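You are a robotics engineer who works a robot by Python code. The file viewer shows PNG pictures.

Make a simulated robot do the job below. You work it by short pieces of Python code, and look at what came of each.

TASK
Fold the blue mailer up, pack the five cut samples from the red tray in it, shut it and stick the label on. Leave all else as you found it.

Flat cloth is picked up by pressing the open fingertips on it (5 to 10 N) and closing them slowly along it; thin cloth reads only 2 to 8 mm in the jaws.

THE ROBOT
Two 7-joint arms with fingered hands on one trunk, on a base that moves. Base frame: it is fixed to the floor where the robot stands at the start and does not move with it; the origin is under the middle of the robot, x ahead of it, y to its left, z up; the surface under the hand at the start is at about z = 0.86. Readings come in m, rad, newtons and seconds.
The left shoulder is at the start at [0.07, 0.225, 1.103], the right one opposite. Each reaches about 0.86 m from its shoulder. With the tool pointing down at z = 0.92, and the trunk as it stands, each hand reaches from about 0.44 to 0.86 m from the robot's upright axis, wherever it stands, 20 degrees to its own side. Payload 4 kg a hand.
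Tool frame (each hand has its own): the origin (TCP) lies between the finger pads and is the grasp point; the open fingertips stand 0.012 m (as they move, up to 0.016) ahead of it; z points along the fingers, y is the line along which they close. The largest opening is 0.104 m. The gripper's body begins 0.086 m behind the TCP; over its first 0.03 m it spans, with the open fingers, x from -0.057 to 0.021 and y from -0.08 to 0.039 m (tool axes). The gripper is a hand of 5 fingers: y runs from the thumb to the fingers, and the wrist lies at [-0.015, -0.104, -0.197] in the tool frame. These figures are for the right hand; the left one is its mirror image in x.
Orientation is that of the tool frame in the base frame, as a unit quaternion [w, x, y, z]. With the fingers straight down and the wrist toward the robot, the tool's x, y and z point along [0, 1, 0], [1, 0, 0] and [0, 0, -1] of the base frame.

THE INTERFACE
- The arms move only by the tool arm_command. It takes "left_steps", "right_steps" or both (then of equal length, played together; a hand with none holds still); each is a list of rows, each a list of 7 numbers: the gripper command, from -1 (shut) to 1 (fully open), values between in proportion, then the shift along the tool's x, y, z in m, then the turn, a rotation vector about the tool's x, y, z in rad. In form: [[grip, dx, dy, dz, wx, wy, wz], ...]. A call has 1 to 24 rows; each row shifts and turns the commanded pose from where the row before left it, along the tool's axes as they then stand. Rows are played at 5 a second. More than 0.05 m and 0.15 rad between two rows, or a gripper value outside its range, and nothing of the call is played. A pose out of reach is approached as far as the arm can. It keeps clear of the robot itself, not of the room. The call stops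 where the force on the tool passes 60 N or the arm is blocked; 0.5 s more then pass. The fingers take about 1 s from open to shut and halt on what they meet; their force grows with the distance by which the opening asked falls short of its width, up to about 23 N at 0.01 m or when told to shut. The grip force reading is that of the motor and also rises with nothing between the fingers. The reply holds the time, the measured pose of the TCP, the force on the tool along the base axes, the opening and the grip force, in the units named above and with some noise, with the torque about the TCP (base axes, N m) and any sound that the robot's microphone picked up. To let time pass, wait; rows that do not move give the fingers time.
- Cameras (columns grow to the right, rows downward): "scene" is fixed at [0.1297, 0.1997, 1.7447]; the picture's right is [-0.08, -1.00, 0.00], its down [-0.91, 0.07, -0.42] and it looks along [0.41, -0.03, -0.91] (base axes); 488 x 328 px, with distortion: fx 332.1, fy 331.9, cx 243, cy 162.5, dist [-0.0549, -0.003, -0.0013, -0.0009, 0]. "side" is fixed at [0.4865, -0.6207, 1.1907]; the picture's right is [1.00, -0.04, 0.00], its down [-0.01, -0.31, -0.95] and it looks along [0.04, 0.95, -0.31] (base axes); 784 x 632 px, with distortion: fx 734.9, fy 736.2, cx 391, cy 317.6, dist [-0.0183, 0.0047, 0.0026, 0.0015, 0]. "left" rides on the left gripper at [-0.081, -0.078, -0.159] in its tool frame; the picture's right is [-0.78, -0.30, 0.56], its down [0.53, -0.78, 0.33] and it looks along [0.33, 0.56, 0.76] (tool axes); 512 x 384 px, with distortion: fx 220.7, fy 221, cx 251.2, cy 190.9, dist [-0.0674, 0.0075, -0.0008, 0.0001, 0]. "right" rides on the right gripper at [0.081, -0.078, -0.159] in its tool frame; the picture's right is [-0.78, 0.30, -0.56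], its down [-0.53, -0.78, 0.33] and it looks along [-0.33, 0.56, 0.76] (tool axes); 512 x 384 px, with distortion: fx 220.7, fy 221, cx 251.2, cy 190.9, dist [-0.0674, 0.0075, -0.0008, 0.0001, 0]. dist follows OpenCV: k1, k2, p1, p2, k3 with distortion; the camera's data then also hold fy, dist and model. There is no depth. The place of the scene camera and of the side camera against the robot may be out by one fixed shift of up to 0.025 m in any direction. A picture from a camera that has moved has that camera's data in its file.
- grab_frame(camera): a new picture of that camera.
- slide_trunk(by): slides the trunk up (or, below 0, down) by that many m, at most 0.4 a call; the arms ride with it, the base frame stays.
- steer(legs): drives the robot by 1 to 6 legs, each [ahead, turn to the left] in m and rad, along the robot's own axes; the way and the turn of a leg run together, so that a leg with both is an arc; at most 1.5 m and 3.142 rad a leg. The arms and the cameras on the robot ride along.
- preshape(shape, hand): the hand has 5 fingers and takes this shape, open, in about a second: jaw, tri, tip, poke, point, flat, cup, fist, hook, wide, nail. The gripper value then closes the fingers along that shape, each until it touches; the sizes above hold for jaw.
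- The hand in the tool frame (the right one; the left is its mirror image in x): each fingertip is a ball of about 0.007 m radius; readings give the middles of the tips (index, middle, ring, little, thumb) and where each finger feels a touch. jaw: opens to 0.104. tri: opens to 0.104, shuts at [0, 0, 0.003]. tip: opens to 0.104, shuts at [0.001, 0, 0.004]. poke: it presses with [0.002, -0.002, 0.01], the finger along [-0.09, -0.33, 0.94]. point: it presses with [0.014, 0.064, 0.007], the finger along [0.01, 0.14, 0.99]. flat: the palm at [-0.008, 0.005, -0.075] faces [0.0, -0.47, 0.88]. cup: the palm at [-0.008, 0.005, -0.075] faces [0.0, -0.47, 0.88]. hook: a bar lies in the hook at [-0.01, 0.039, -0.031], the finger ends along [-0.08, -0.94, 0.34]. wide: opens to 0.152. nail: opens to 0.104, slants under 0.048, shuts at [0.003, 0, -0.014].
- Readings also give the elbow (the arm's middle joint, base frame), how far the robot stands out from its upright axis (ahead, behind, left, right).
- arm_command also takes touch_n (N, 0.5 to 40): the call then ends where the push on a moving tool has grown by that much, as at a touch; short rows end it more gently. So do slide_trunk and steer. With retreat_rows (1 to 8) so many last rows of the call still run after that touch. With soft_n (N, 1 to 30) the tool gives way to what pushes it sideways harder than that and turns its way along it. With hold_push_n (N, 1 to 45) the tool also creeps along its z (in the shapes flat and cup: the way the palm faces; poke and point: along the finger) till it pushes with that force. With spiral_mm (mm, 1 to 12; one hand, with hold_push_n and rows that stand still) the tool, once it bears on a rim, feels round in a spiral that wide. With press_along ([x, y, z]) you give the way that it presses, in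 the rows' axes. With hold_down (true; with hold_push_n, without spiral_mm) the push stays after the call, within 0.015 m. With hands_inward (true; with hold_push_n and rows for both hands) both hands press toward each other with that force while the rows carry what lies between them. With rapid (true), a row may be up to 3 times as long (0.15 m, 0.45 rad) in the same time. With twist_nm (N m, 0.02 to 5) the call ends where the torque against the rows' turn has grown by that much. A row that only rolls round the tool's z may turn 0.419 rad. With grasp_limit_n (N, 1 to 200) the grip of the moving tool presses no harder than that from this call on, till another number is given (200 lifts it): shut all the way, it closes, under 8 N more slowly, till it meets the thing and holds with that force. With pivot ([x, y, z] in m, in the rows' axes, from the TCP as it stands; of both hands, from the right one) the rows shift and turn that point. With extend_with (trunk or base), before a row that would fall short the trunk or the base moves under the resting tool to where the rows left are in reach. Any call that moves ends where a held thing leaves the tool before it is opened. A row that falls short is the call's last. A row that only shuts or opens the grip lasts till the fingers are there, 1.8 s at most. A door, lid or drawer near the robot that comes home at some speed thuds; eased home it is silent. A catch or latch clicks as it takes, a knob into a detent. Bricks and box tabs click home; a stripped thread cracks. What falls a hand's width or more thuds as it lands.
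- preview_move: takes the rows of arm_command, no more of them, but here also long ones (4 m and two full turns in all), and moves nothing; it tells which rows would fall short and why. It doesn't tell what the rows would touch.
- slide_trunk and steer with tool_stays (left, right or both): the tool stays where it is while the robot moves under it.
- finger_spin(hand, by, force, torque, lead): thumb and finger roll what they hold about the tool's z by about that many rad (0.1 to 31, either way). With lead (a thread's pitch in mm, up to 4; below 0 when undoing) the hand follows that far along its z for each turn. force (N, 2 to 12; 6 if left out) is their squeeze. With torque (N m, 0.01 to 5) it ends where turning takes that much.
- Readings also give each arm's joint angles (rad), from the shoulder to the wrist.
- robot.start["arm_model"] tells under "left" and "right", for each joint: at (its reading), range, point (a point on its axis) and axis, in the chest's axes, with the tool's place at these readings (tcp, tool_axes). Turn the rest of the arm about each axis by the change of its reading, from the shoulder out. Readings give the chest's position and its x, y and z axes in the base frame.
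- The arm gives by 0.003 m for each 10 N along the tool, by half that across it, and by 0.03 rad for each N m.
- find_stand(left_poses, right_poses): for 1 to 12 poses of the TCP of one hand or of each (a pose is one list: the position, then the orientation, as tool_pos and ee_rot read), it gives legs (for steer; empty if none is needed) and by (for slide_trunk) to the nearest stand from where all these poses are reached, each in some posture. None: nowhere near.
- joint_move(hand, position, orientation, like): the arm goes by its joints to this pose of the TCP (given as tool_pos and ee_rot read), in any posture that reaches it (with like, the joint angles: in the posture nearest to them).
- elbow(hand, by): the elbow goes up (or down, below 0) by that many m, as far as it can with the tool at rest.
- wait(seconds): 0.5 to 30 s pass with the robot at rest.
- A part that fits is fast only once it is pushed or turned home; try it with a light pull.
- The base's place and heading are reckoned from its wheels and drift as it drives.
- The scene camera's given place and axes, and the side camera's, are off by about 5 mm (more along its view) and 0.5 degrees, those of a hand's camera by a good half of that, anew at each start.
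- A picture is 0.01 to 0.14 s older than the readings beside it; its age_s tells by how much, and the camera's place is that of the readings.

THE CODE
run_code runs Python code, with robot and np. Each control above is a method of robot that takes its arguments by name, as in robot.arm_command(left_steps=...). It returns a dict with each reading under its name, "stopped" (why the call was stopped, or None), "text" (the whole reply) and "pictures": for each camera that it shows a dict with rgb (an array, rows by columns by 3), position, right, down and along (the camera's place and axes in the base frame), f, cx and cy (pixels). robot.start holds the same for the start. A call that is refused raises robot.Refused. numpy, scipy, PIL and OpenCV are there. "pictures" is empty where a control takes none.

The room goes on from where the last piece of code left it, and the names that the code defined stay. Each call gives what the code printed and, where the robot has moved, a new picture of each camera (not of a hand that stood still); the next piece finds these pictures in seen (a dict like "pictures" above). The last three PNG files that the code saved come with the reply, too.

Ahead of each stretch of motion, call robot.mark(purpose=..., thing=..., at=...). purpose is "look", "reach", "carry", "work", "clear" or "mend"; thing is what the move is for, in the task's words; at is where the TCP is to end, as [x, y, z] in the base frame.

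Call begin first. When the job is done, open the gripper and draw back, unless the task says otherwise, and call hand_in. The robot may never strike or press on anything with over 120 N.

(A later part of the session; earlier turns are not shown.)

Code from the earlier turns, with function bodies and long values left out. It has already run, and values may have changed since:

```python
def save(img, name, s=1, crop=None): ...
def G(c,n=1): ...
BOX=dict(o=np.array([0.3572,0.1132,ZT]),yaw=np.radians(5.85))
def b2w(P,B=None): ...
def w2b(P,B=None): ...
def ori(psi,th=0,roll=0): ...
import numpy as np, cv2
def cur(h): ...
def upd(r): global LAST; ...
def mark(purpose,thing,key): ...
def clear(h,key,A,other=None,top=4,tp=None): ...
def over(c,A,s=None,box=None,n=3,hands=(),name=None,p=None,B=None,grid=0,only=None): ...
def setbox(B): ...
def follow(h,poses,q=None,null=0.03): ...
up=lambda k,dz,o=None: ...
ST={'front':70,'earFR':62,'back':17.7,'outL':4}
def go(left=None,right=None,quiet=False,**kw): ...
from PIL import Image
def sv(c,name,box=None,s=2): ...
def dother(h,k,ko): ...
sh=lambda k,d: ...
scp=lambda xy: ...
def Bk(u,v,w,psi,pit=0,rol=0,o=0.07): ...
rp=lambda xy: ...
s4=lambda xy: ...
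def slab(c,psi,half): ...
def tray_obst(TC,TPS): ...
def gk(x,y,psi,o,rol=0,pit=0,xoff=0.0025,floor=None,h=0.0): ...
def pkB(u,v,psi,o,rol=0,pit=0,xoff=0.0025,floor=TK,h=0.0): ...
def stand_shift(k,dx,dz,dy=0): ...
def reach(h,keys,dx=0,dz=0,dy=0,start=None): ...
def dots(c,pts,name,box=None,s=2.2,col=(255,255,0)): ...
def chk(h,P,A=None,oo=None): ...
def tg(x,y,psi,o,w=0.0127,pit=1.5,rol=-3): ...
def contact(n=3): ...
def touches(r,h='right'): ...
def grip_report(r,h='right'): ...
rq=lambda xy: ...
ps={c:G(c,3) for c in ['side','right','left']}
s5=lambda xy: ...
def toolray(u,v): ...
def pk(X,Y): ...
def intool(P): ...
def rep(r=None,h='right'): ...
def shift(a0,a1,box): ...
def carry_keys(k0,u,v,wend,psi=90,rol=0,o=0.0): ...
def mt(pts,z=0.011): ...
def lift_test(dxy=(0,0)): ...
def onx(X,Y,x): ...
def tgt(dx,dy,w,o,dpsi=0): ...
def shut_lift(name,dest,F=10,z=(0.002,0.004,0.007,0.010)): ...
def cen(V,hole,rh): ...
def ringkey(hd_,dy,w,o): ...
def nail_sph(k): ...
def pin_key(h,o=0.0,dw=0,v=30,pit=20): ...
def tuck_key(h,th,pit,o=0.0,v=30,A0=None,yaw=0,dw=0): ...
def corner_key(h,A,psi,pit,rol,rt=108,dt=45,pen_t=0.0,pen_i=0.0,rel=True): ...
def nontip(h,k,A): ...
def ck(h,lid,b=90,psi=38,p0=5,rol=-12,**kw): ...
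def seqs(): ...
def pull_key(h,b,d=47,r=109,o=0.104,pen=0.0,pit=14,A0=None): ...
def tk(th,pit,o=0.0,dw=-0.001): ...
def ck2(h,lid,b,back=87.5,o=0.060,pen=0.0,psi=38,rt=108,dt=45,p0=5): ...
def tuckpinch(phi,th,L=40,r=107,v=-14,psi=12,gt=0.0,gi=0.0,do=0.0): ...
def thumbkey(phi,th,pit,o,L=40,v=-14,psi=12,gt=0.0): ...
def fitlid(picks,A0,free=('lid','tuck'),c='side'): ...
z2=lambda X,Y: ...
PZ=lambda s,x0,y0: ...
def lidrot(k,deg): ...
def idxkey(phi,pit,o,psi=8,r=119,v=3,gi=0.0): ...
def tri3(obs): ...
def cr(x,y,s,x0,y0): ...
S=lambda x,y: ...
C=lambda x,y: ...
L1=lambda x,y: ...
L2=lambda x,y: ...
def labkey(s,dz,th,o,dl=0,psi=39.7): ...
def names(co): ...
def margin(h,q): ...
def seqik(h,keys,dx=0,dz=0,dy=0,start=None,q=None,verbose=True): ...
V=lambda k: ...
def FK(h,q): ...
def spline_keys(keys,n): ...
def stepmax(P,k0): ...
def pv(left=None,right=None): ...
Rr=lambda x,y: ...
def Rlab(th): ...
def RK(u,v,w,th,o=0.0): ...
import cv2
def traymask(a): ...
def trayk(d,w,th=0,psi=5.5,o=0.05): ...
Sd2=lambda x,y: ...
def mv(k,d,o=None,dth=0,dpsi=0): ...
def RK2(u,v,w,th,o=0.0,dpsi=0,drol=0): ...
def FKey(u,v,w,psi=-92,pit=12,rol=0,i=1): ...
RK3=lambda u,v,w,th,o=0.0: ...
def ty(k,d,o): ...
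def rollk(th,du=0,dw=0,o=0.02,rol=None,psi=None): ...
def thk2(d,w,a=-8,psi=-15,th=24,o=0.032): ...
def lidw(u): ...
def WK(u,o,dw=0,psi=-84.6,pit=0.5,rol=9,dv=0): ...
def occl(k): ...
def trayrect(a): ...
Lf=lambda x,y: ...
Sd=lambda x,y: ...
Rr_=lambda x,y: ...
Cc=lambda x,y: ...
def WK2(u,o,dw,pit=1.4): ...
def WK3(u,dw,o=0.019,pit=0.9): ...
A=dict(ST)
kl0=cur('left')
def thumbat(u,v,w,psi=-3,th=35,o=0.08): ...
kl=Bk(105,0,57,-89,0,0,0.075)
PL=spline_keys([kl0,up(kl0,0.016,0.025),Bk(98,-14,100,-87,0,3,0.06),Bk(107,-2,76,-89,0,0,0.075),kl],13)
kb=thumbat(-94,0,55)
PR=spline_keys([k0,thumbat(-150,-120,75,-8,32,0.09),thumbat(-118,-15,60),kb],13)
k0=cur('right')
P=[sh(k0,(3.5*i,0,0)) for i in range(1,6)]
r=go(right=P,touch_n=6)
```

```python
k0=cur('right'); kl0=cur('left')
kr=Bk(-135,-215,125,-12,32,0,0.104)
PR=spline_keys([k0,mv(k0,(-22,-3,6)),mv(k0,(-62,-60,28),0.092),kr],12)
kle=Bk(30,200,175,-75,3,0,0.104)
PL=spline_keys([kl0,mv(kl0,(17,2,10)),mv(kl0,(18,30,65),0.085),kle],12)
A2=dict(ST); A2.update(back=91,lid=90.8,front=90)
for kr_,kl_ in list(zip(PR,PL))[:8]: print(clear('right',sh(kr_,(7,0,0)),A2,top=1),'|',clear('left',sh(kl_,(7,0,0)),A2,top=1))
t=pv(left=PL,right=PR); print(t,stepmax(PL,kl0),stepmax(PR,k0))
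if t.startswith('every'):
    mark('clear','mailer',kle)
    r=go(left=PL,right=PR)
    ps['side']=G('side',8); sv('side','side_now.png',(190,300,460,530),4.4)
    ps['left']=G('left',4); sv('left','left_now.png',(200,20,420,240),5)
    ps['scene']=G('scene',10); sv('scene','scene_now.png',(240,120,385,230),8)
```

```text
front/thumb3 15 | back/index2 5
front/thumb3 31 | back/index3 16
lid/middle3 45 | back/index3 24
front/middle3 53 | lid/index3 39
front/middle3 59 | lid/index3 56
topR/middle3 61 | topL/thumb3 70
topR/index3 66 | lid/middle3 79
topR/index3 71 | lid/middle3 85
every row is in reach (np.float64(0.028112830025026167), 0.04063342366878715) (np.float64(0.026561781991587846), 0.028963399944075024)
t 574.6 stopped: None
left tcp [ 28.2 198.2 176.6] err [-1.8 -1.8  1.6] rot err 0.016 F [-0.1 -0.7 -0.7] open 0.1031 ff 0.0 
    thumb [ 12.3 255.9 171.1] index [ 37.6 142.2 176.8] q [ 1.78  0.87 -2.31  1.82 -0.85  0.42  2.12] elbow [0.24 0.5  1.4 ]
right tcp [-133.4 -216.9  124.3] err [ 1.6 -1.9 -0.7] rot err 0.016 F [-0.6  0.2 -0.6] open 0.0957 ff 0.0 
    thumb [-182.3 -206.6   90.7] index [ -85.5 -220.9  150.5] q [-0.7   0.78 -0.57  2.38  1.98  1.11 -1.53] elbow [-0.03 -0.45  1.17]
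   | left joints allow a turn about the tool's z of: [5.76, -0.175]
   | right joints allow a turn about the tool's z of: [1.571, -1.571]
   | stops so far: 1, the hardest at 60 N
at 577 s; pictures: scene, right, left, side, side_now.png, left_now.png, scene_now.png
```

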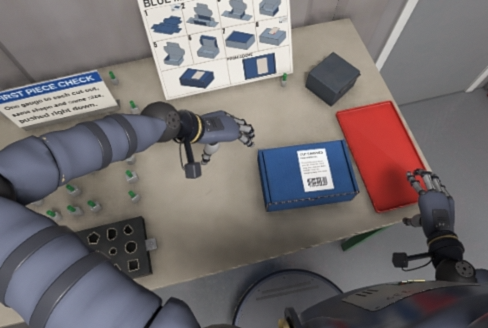

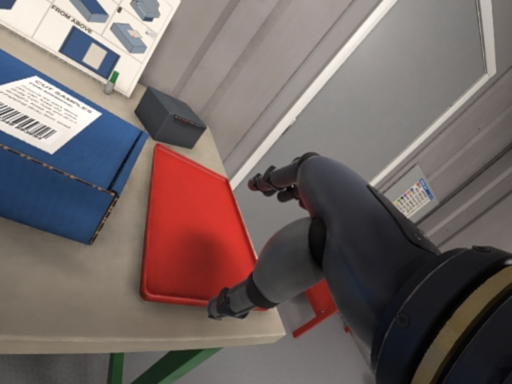

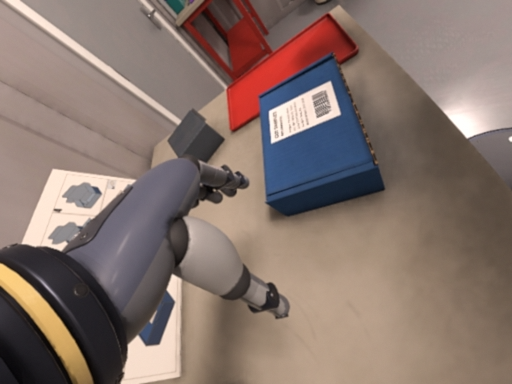

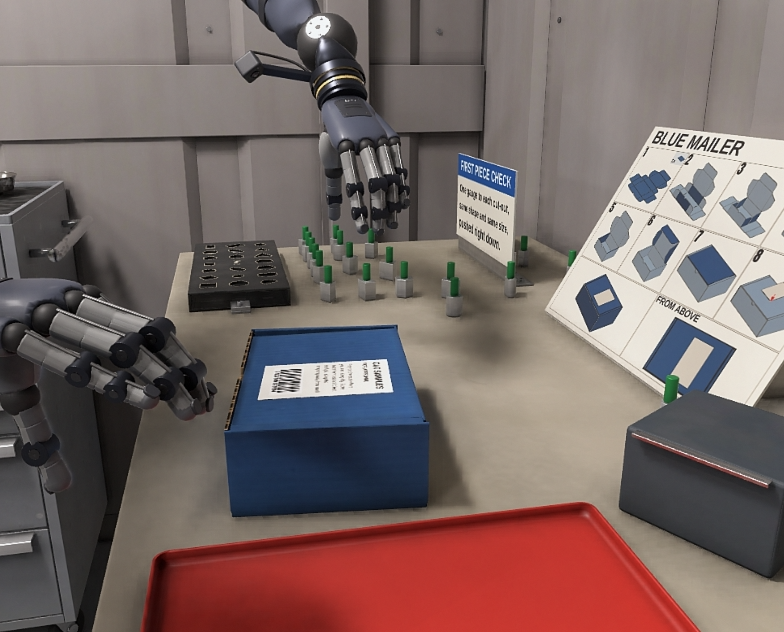

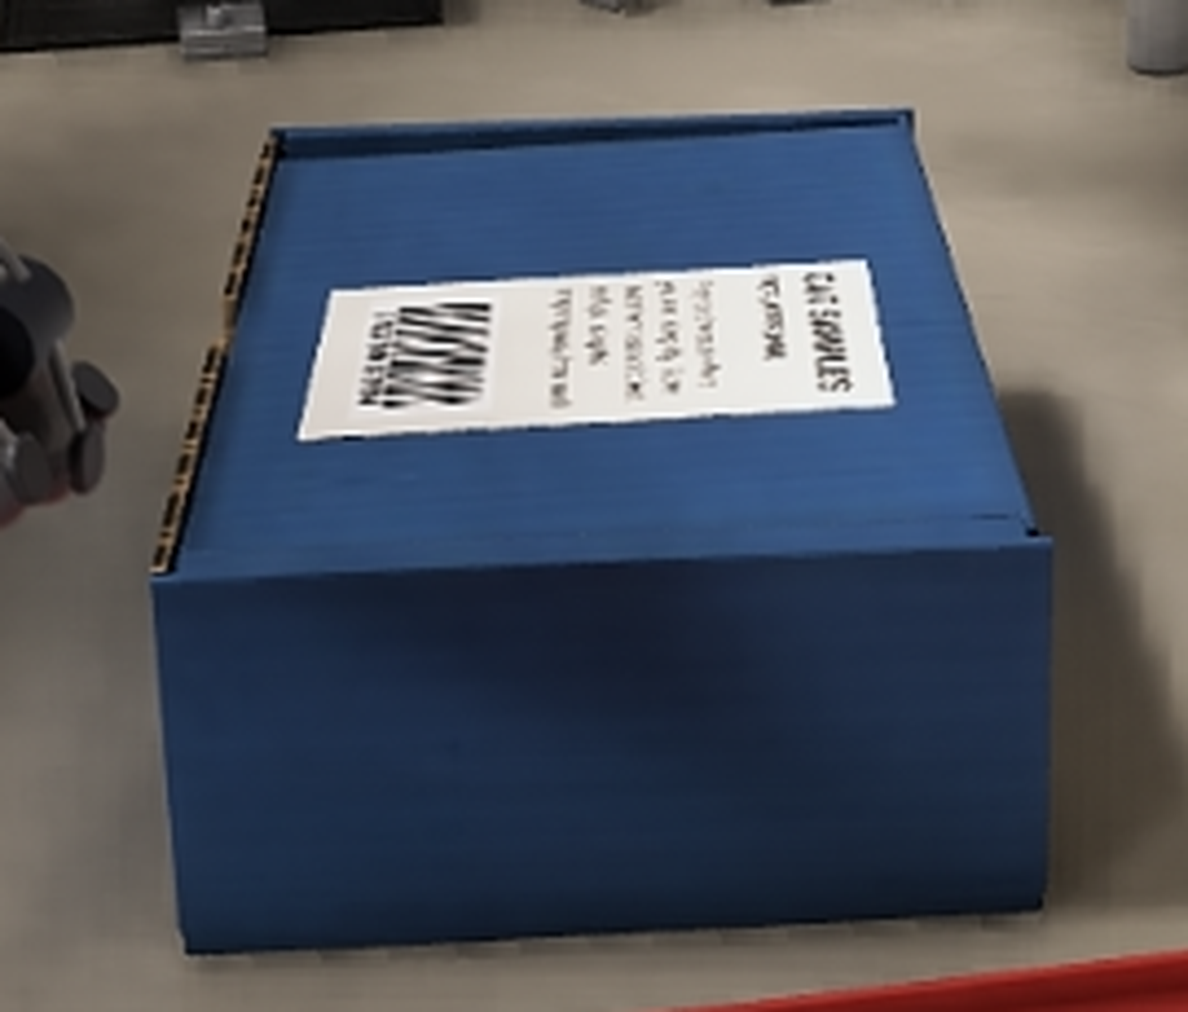

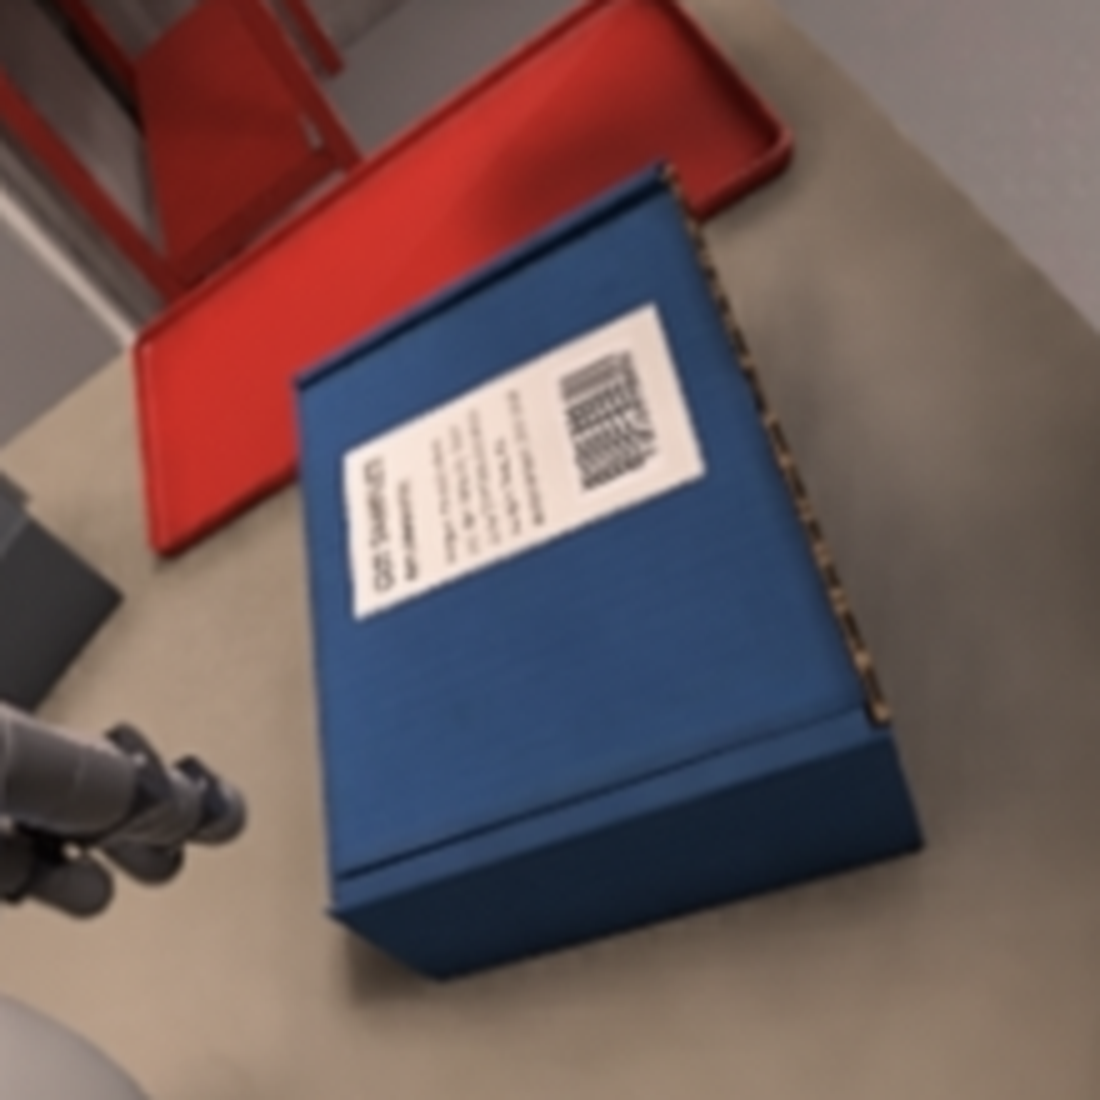

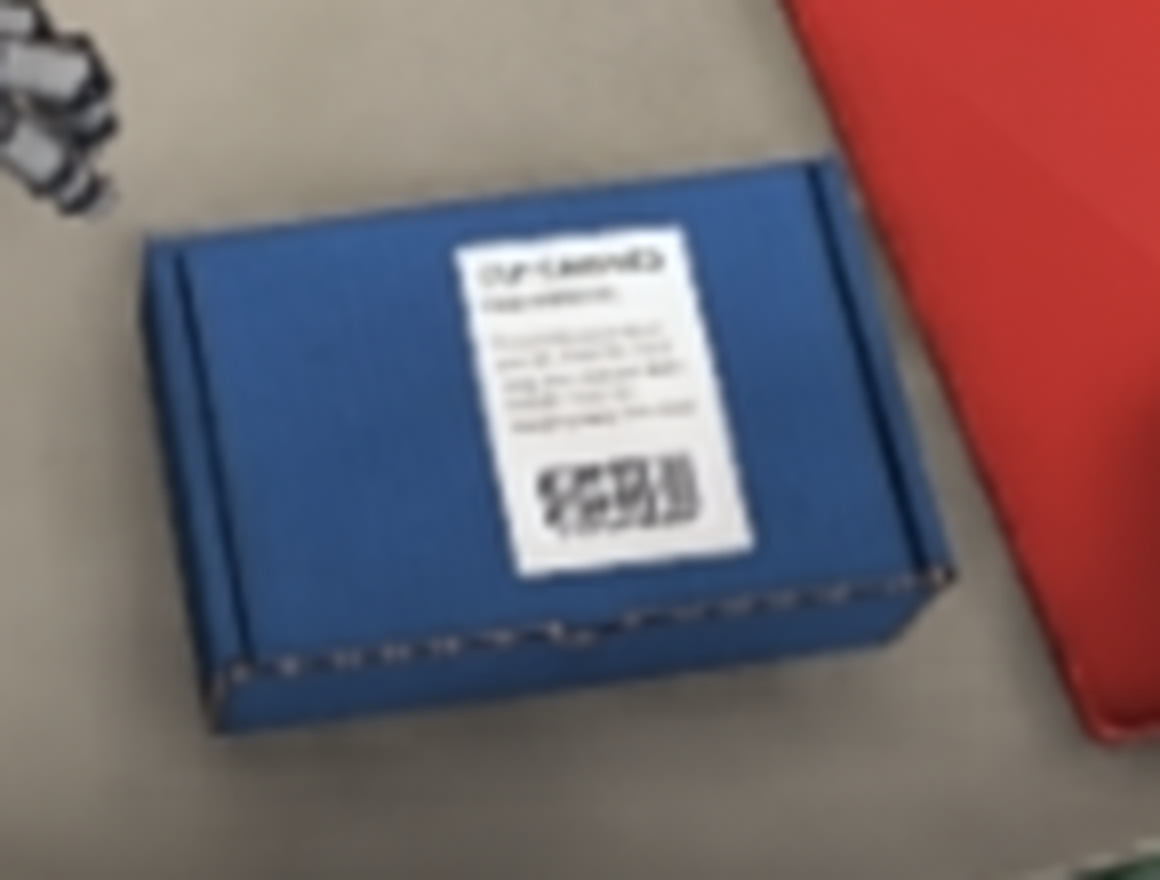

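```python
s0=np.array(ps['side']['rgb']).astype(float)
r=robot.wait(seconds=4); upd(r); print(r['left_opening'],r['right_opening'],r['left_contact_force'],r['right_contact_force'])
ps['side']=G('side',8); s1=np.array(ps['side']['rgb']).astype(float)
g_=lambda a:a.mean(2).astype(np.float32)
for n,(x0,y0,x1,y1) in dict(front_wall=(224,335,256,430),label=(262,355,395,405),lid_left=(255,320,400,345)).items():
    print(n,np.round(cv2.phaseCorrelate(g_(s0[y0:y1,x0:x1]),g_(s1[y0:y1,x0:x1]))[0],2))
Lf=lambda x,y:(ps['left'],cr(x,y,5,200,20)); Sd=lambda x,y:(ps['side'],cr(x,y,4.4,190,300)); Cc=lambda x,y:(ps['scene'],cr(x,y,8,240,120))
Z_={}
for n,o in dict(NL=[Sd(330,292),Lf(707,472),Cc(519,578)],NR=[Sd(297,441),Lf(654,304),Cc(755,547)],FL=[Sd(865,259),Lf(356,620),Cc(455,248)],FR=[Sd(896,406),Lf(342,455),Cc(681,225)],lBL=[Lf(333,872),Cc(187,243)],lBR=[Lf(297,392),Cc(808,163)]).items():
    Z_[n]=w2b(tri3(o)[0])*1000
c=np.mean([Z_[n] for n in ('NL','NR','FL','FR')],0); hb=(Z_['lBL']+Z_['lBR'])/2; ev=(Z_['lBL']-Z_['lBR'])[:2]; ev/=np.linalg.norm(ev); eu=np.array([ev[1],-ev[0]])
ax=(Z_['FL']+Z_['FR']-Z_['NL']-Z_['NR'])[:2]
print('label centre from hinge %.1f (lid middle 74.5), to the left %.1f, skew %.1f deg'%(-(c-hb)[:2]@eu,(c-hb)[:2]@ev,np.degrees(np.arctan2(ax@ev,ax@eu))))
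st=robot.start['pictures']
im=np.concatenate([np.array(st['side']['rgb'])[130:632],s1[130:632]],0); Image.fromarray(np.clip(im,0,255).astype(np.uint8)).resize((1100,1409),Image.LANCZOS).save('cmp_side.png')
im=np.concatenate([np.array(st['scene']['rgb']),np.array(G('scene',6)['rgb'])],0); Image.fromarray(np.clip(im,0,255).astype(np.uint8)).resize((1073,1443),Image.LANCZOS).save('cmp_scene.png')
```

```text
0.1031 0.0962 [-0.8, -0.2, 0.7] [-0.1, 0.8, -1.0]
front_wall [ 0.   -0.02]
label [0.5 0. ]
lid_left [0.   0.48]
label centre from hinge 74.9 (lid middle 74.5), to the left -18.1, skew -1.1 deg
at 585 s; pictures: scene, side, cmp_side.png, cmp_scene.png
```

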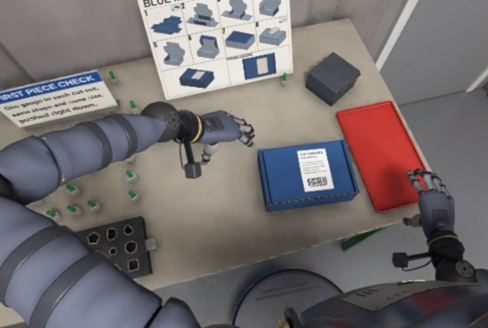

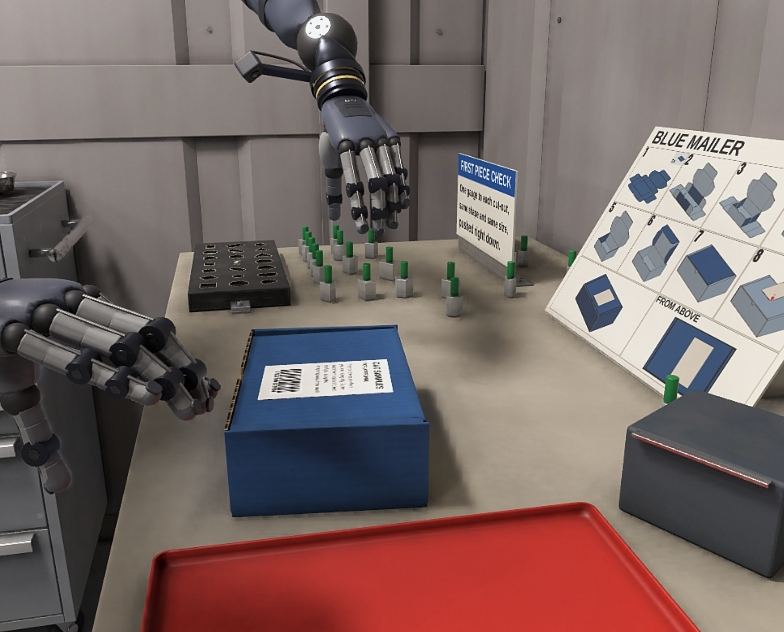

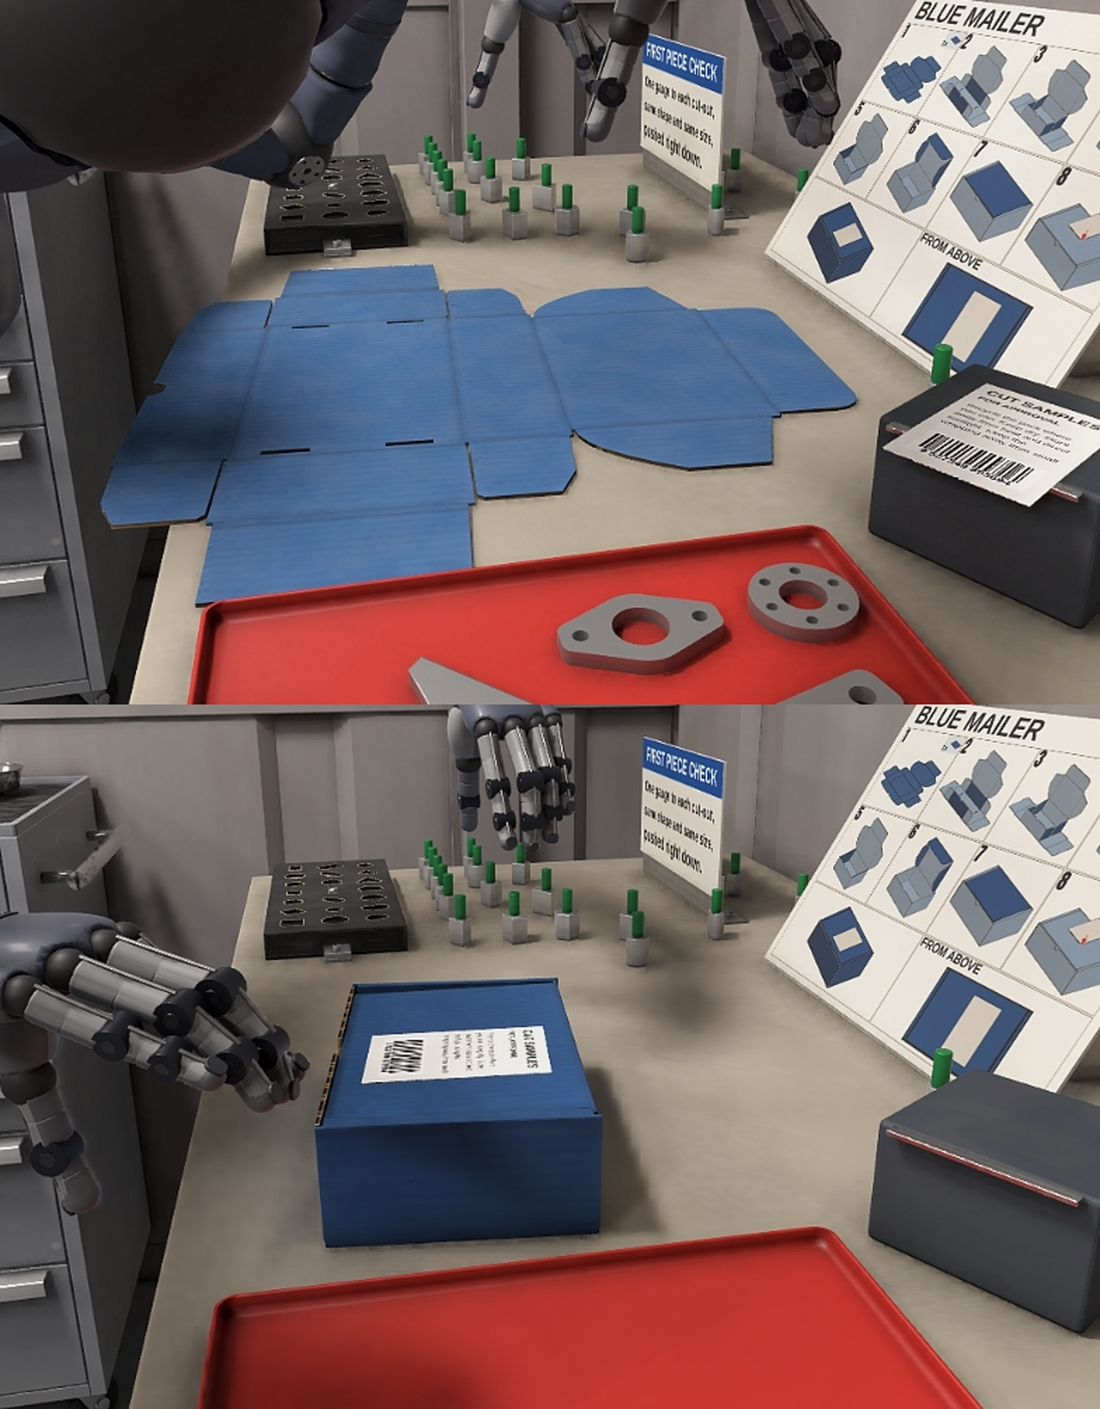

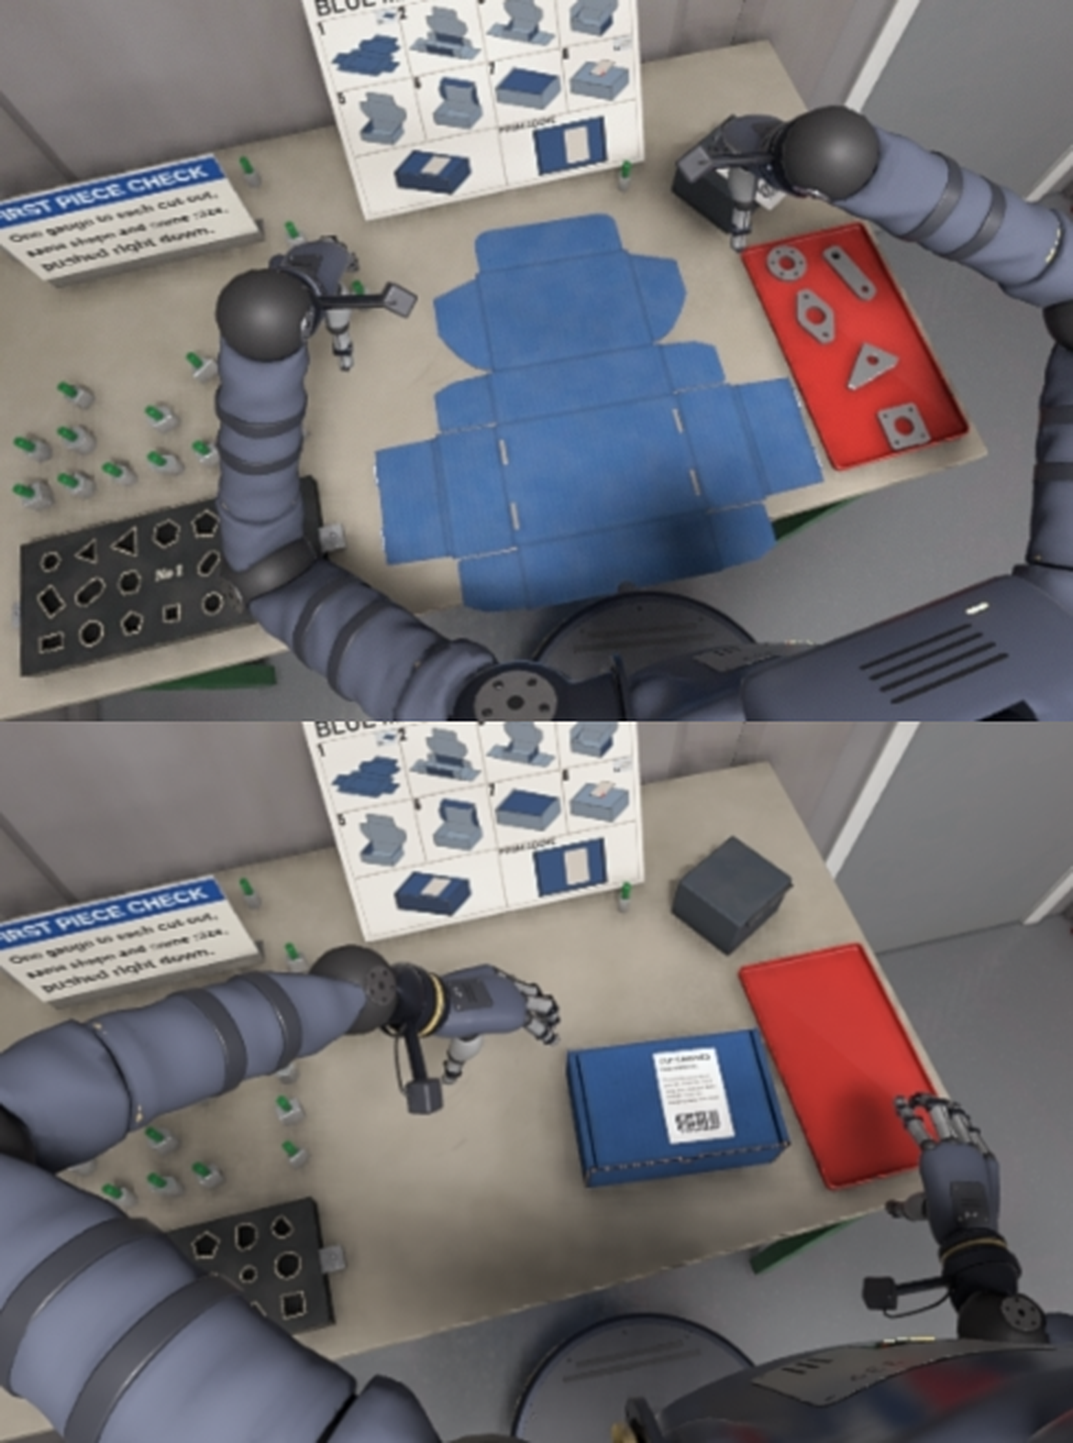

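Request:
hand_in()

```text
Handed in.
```

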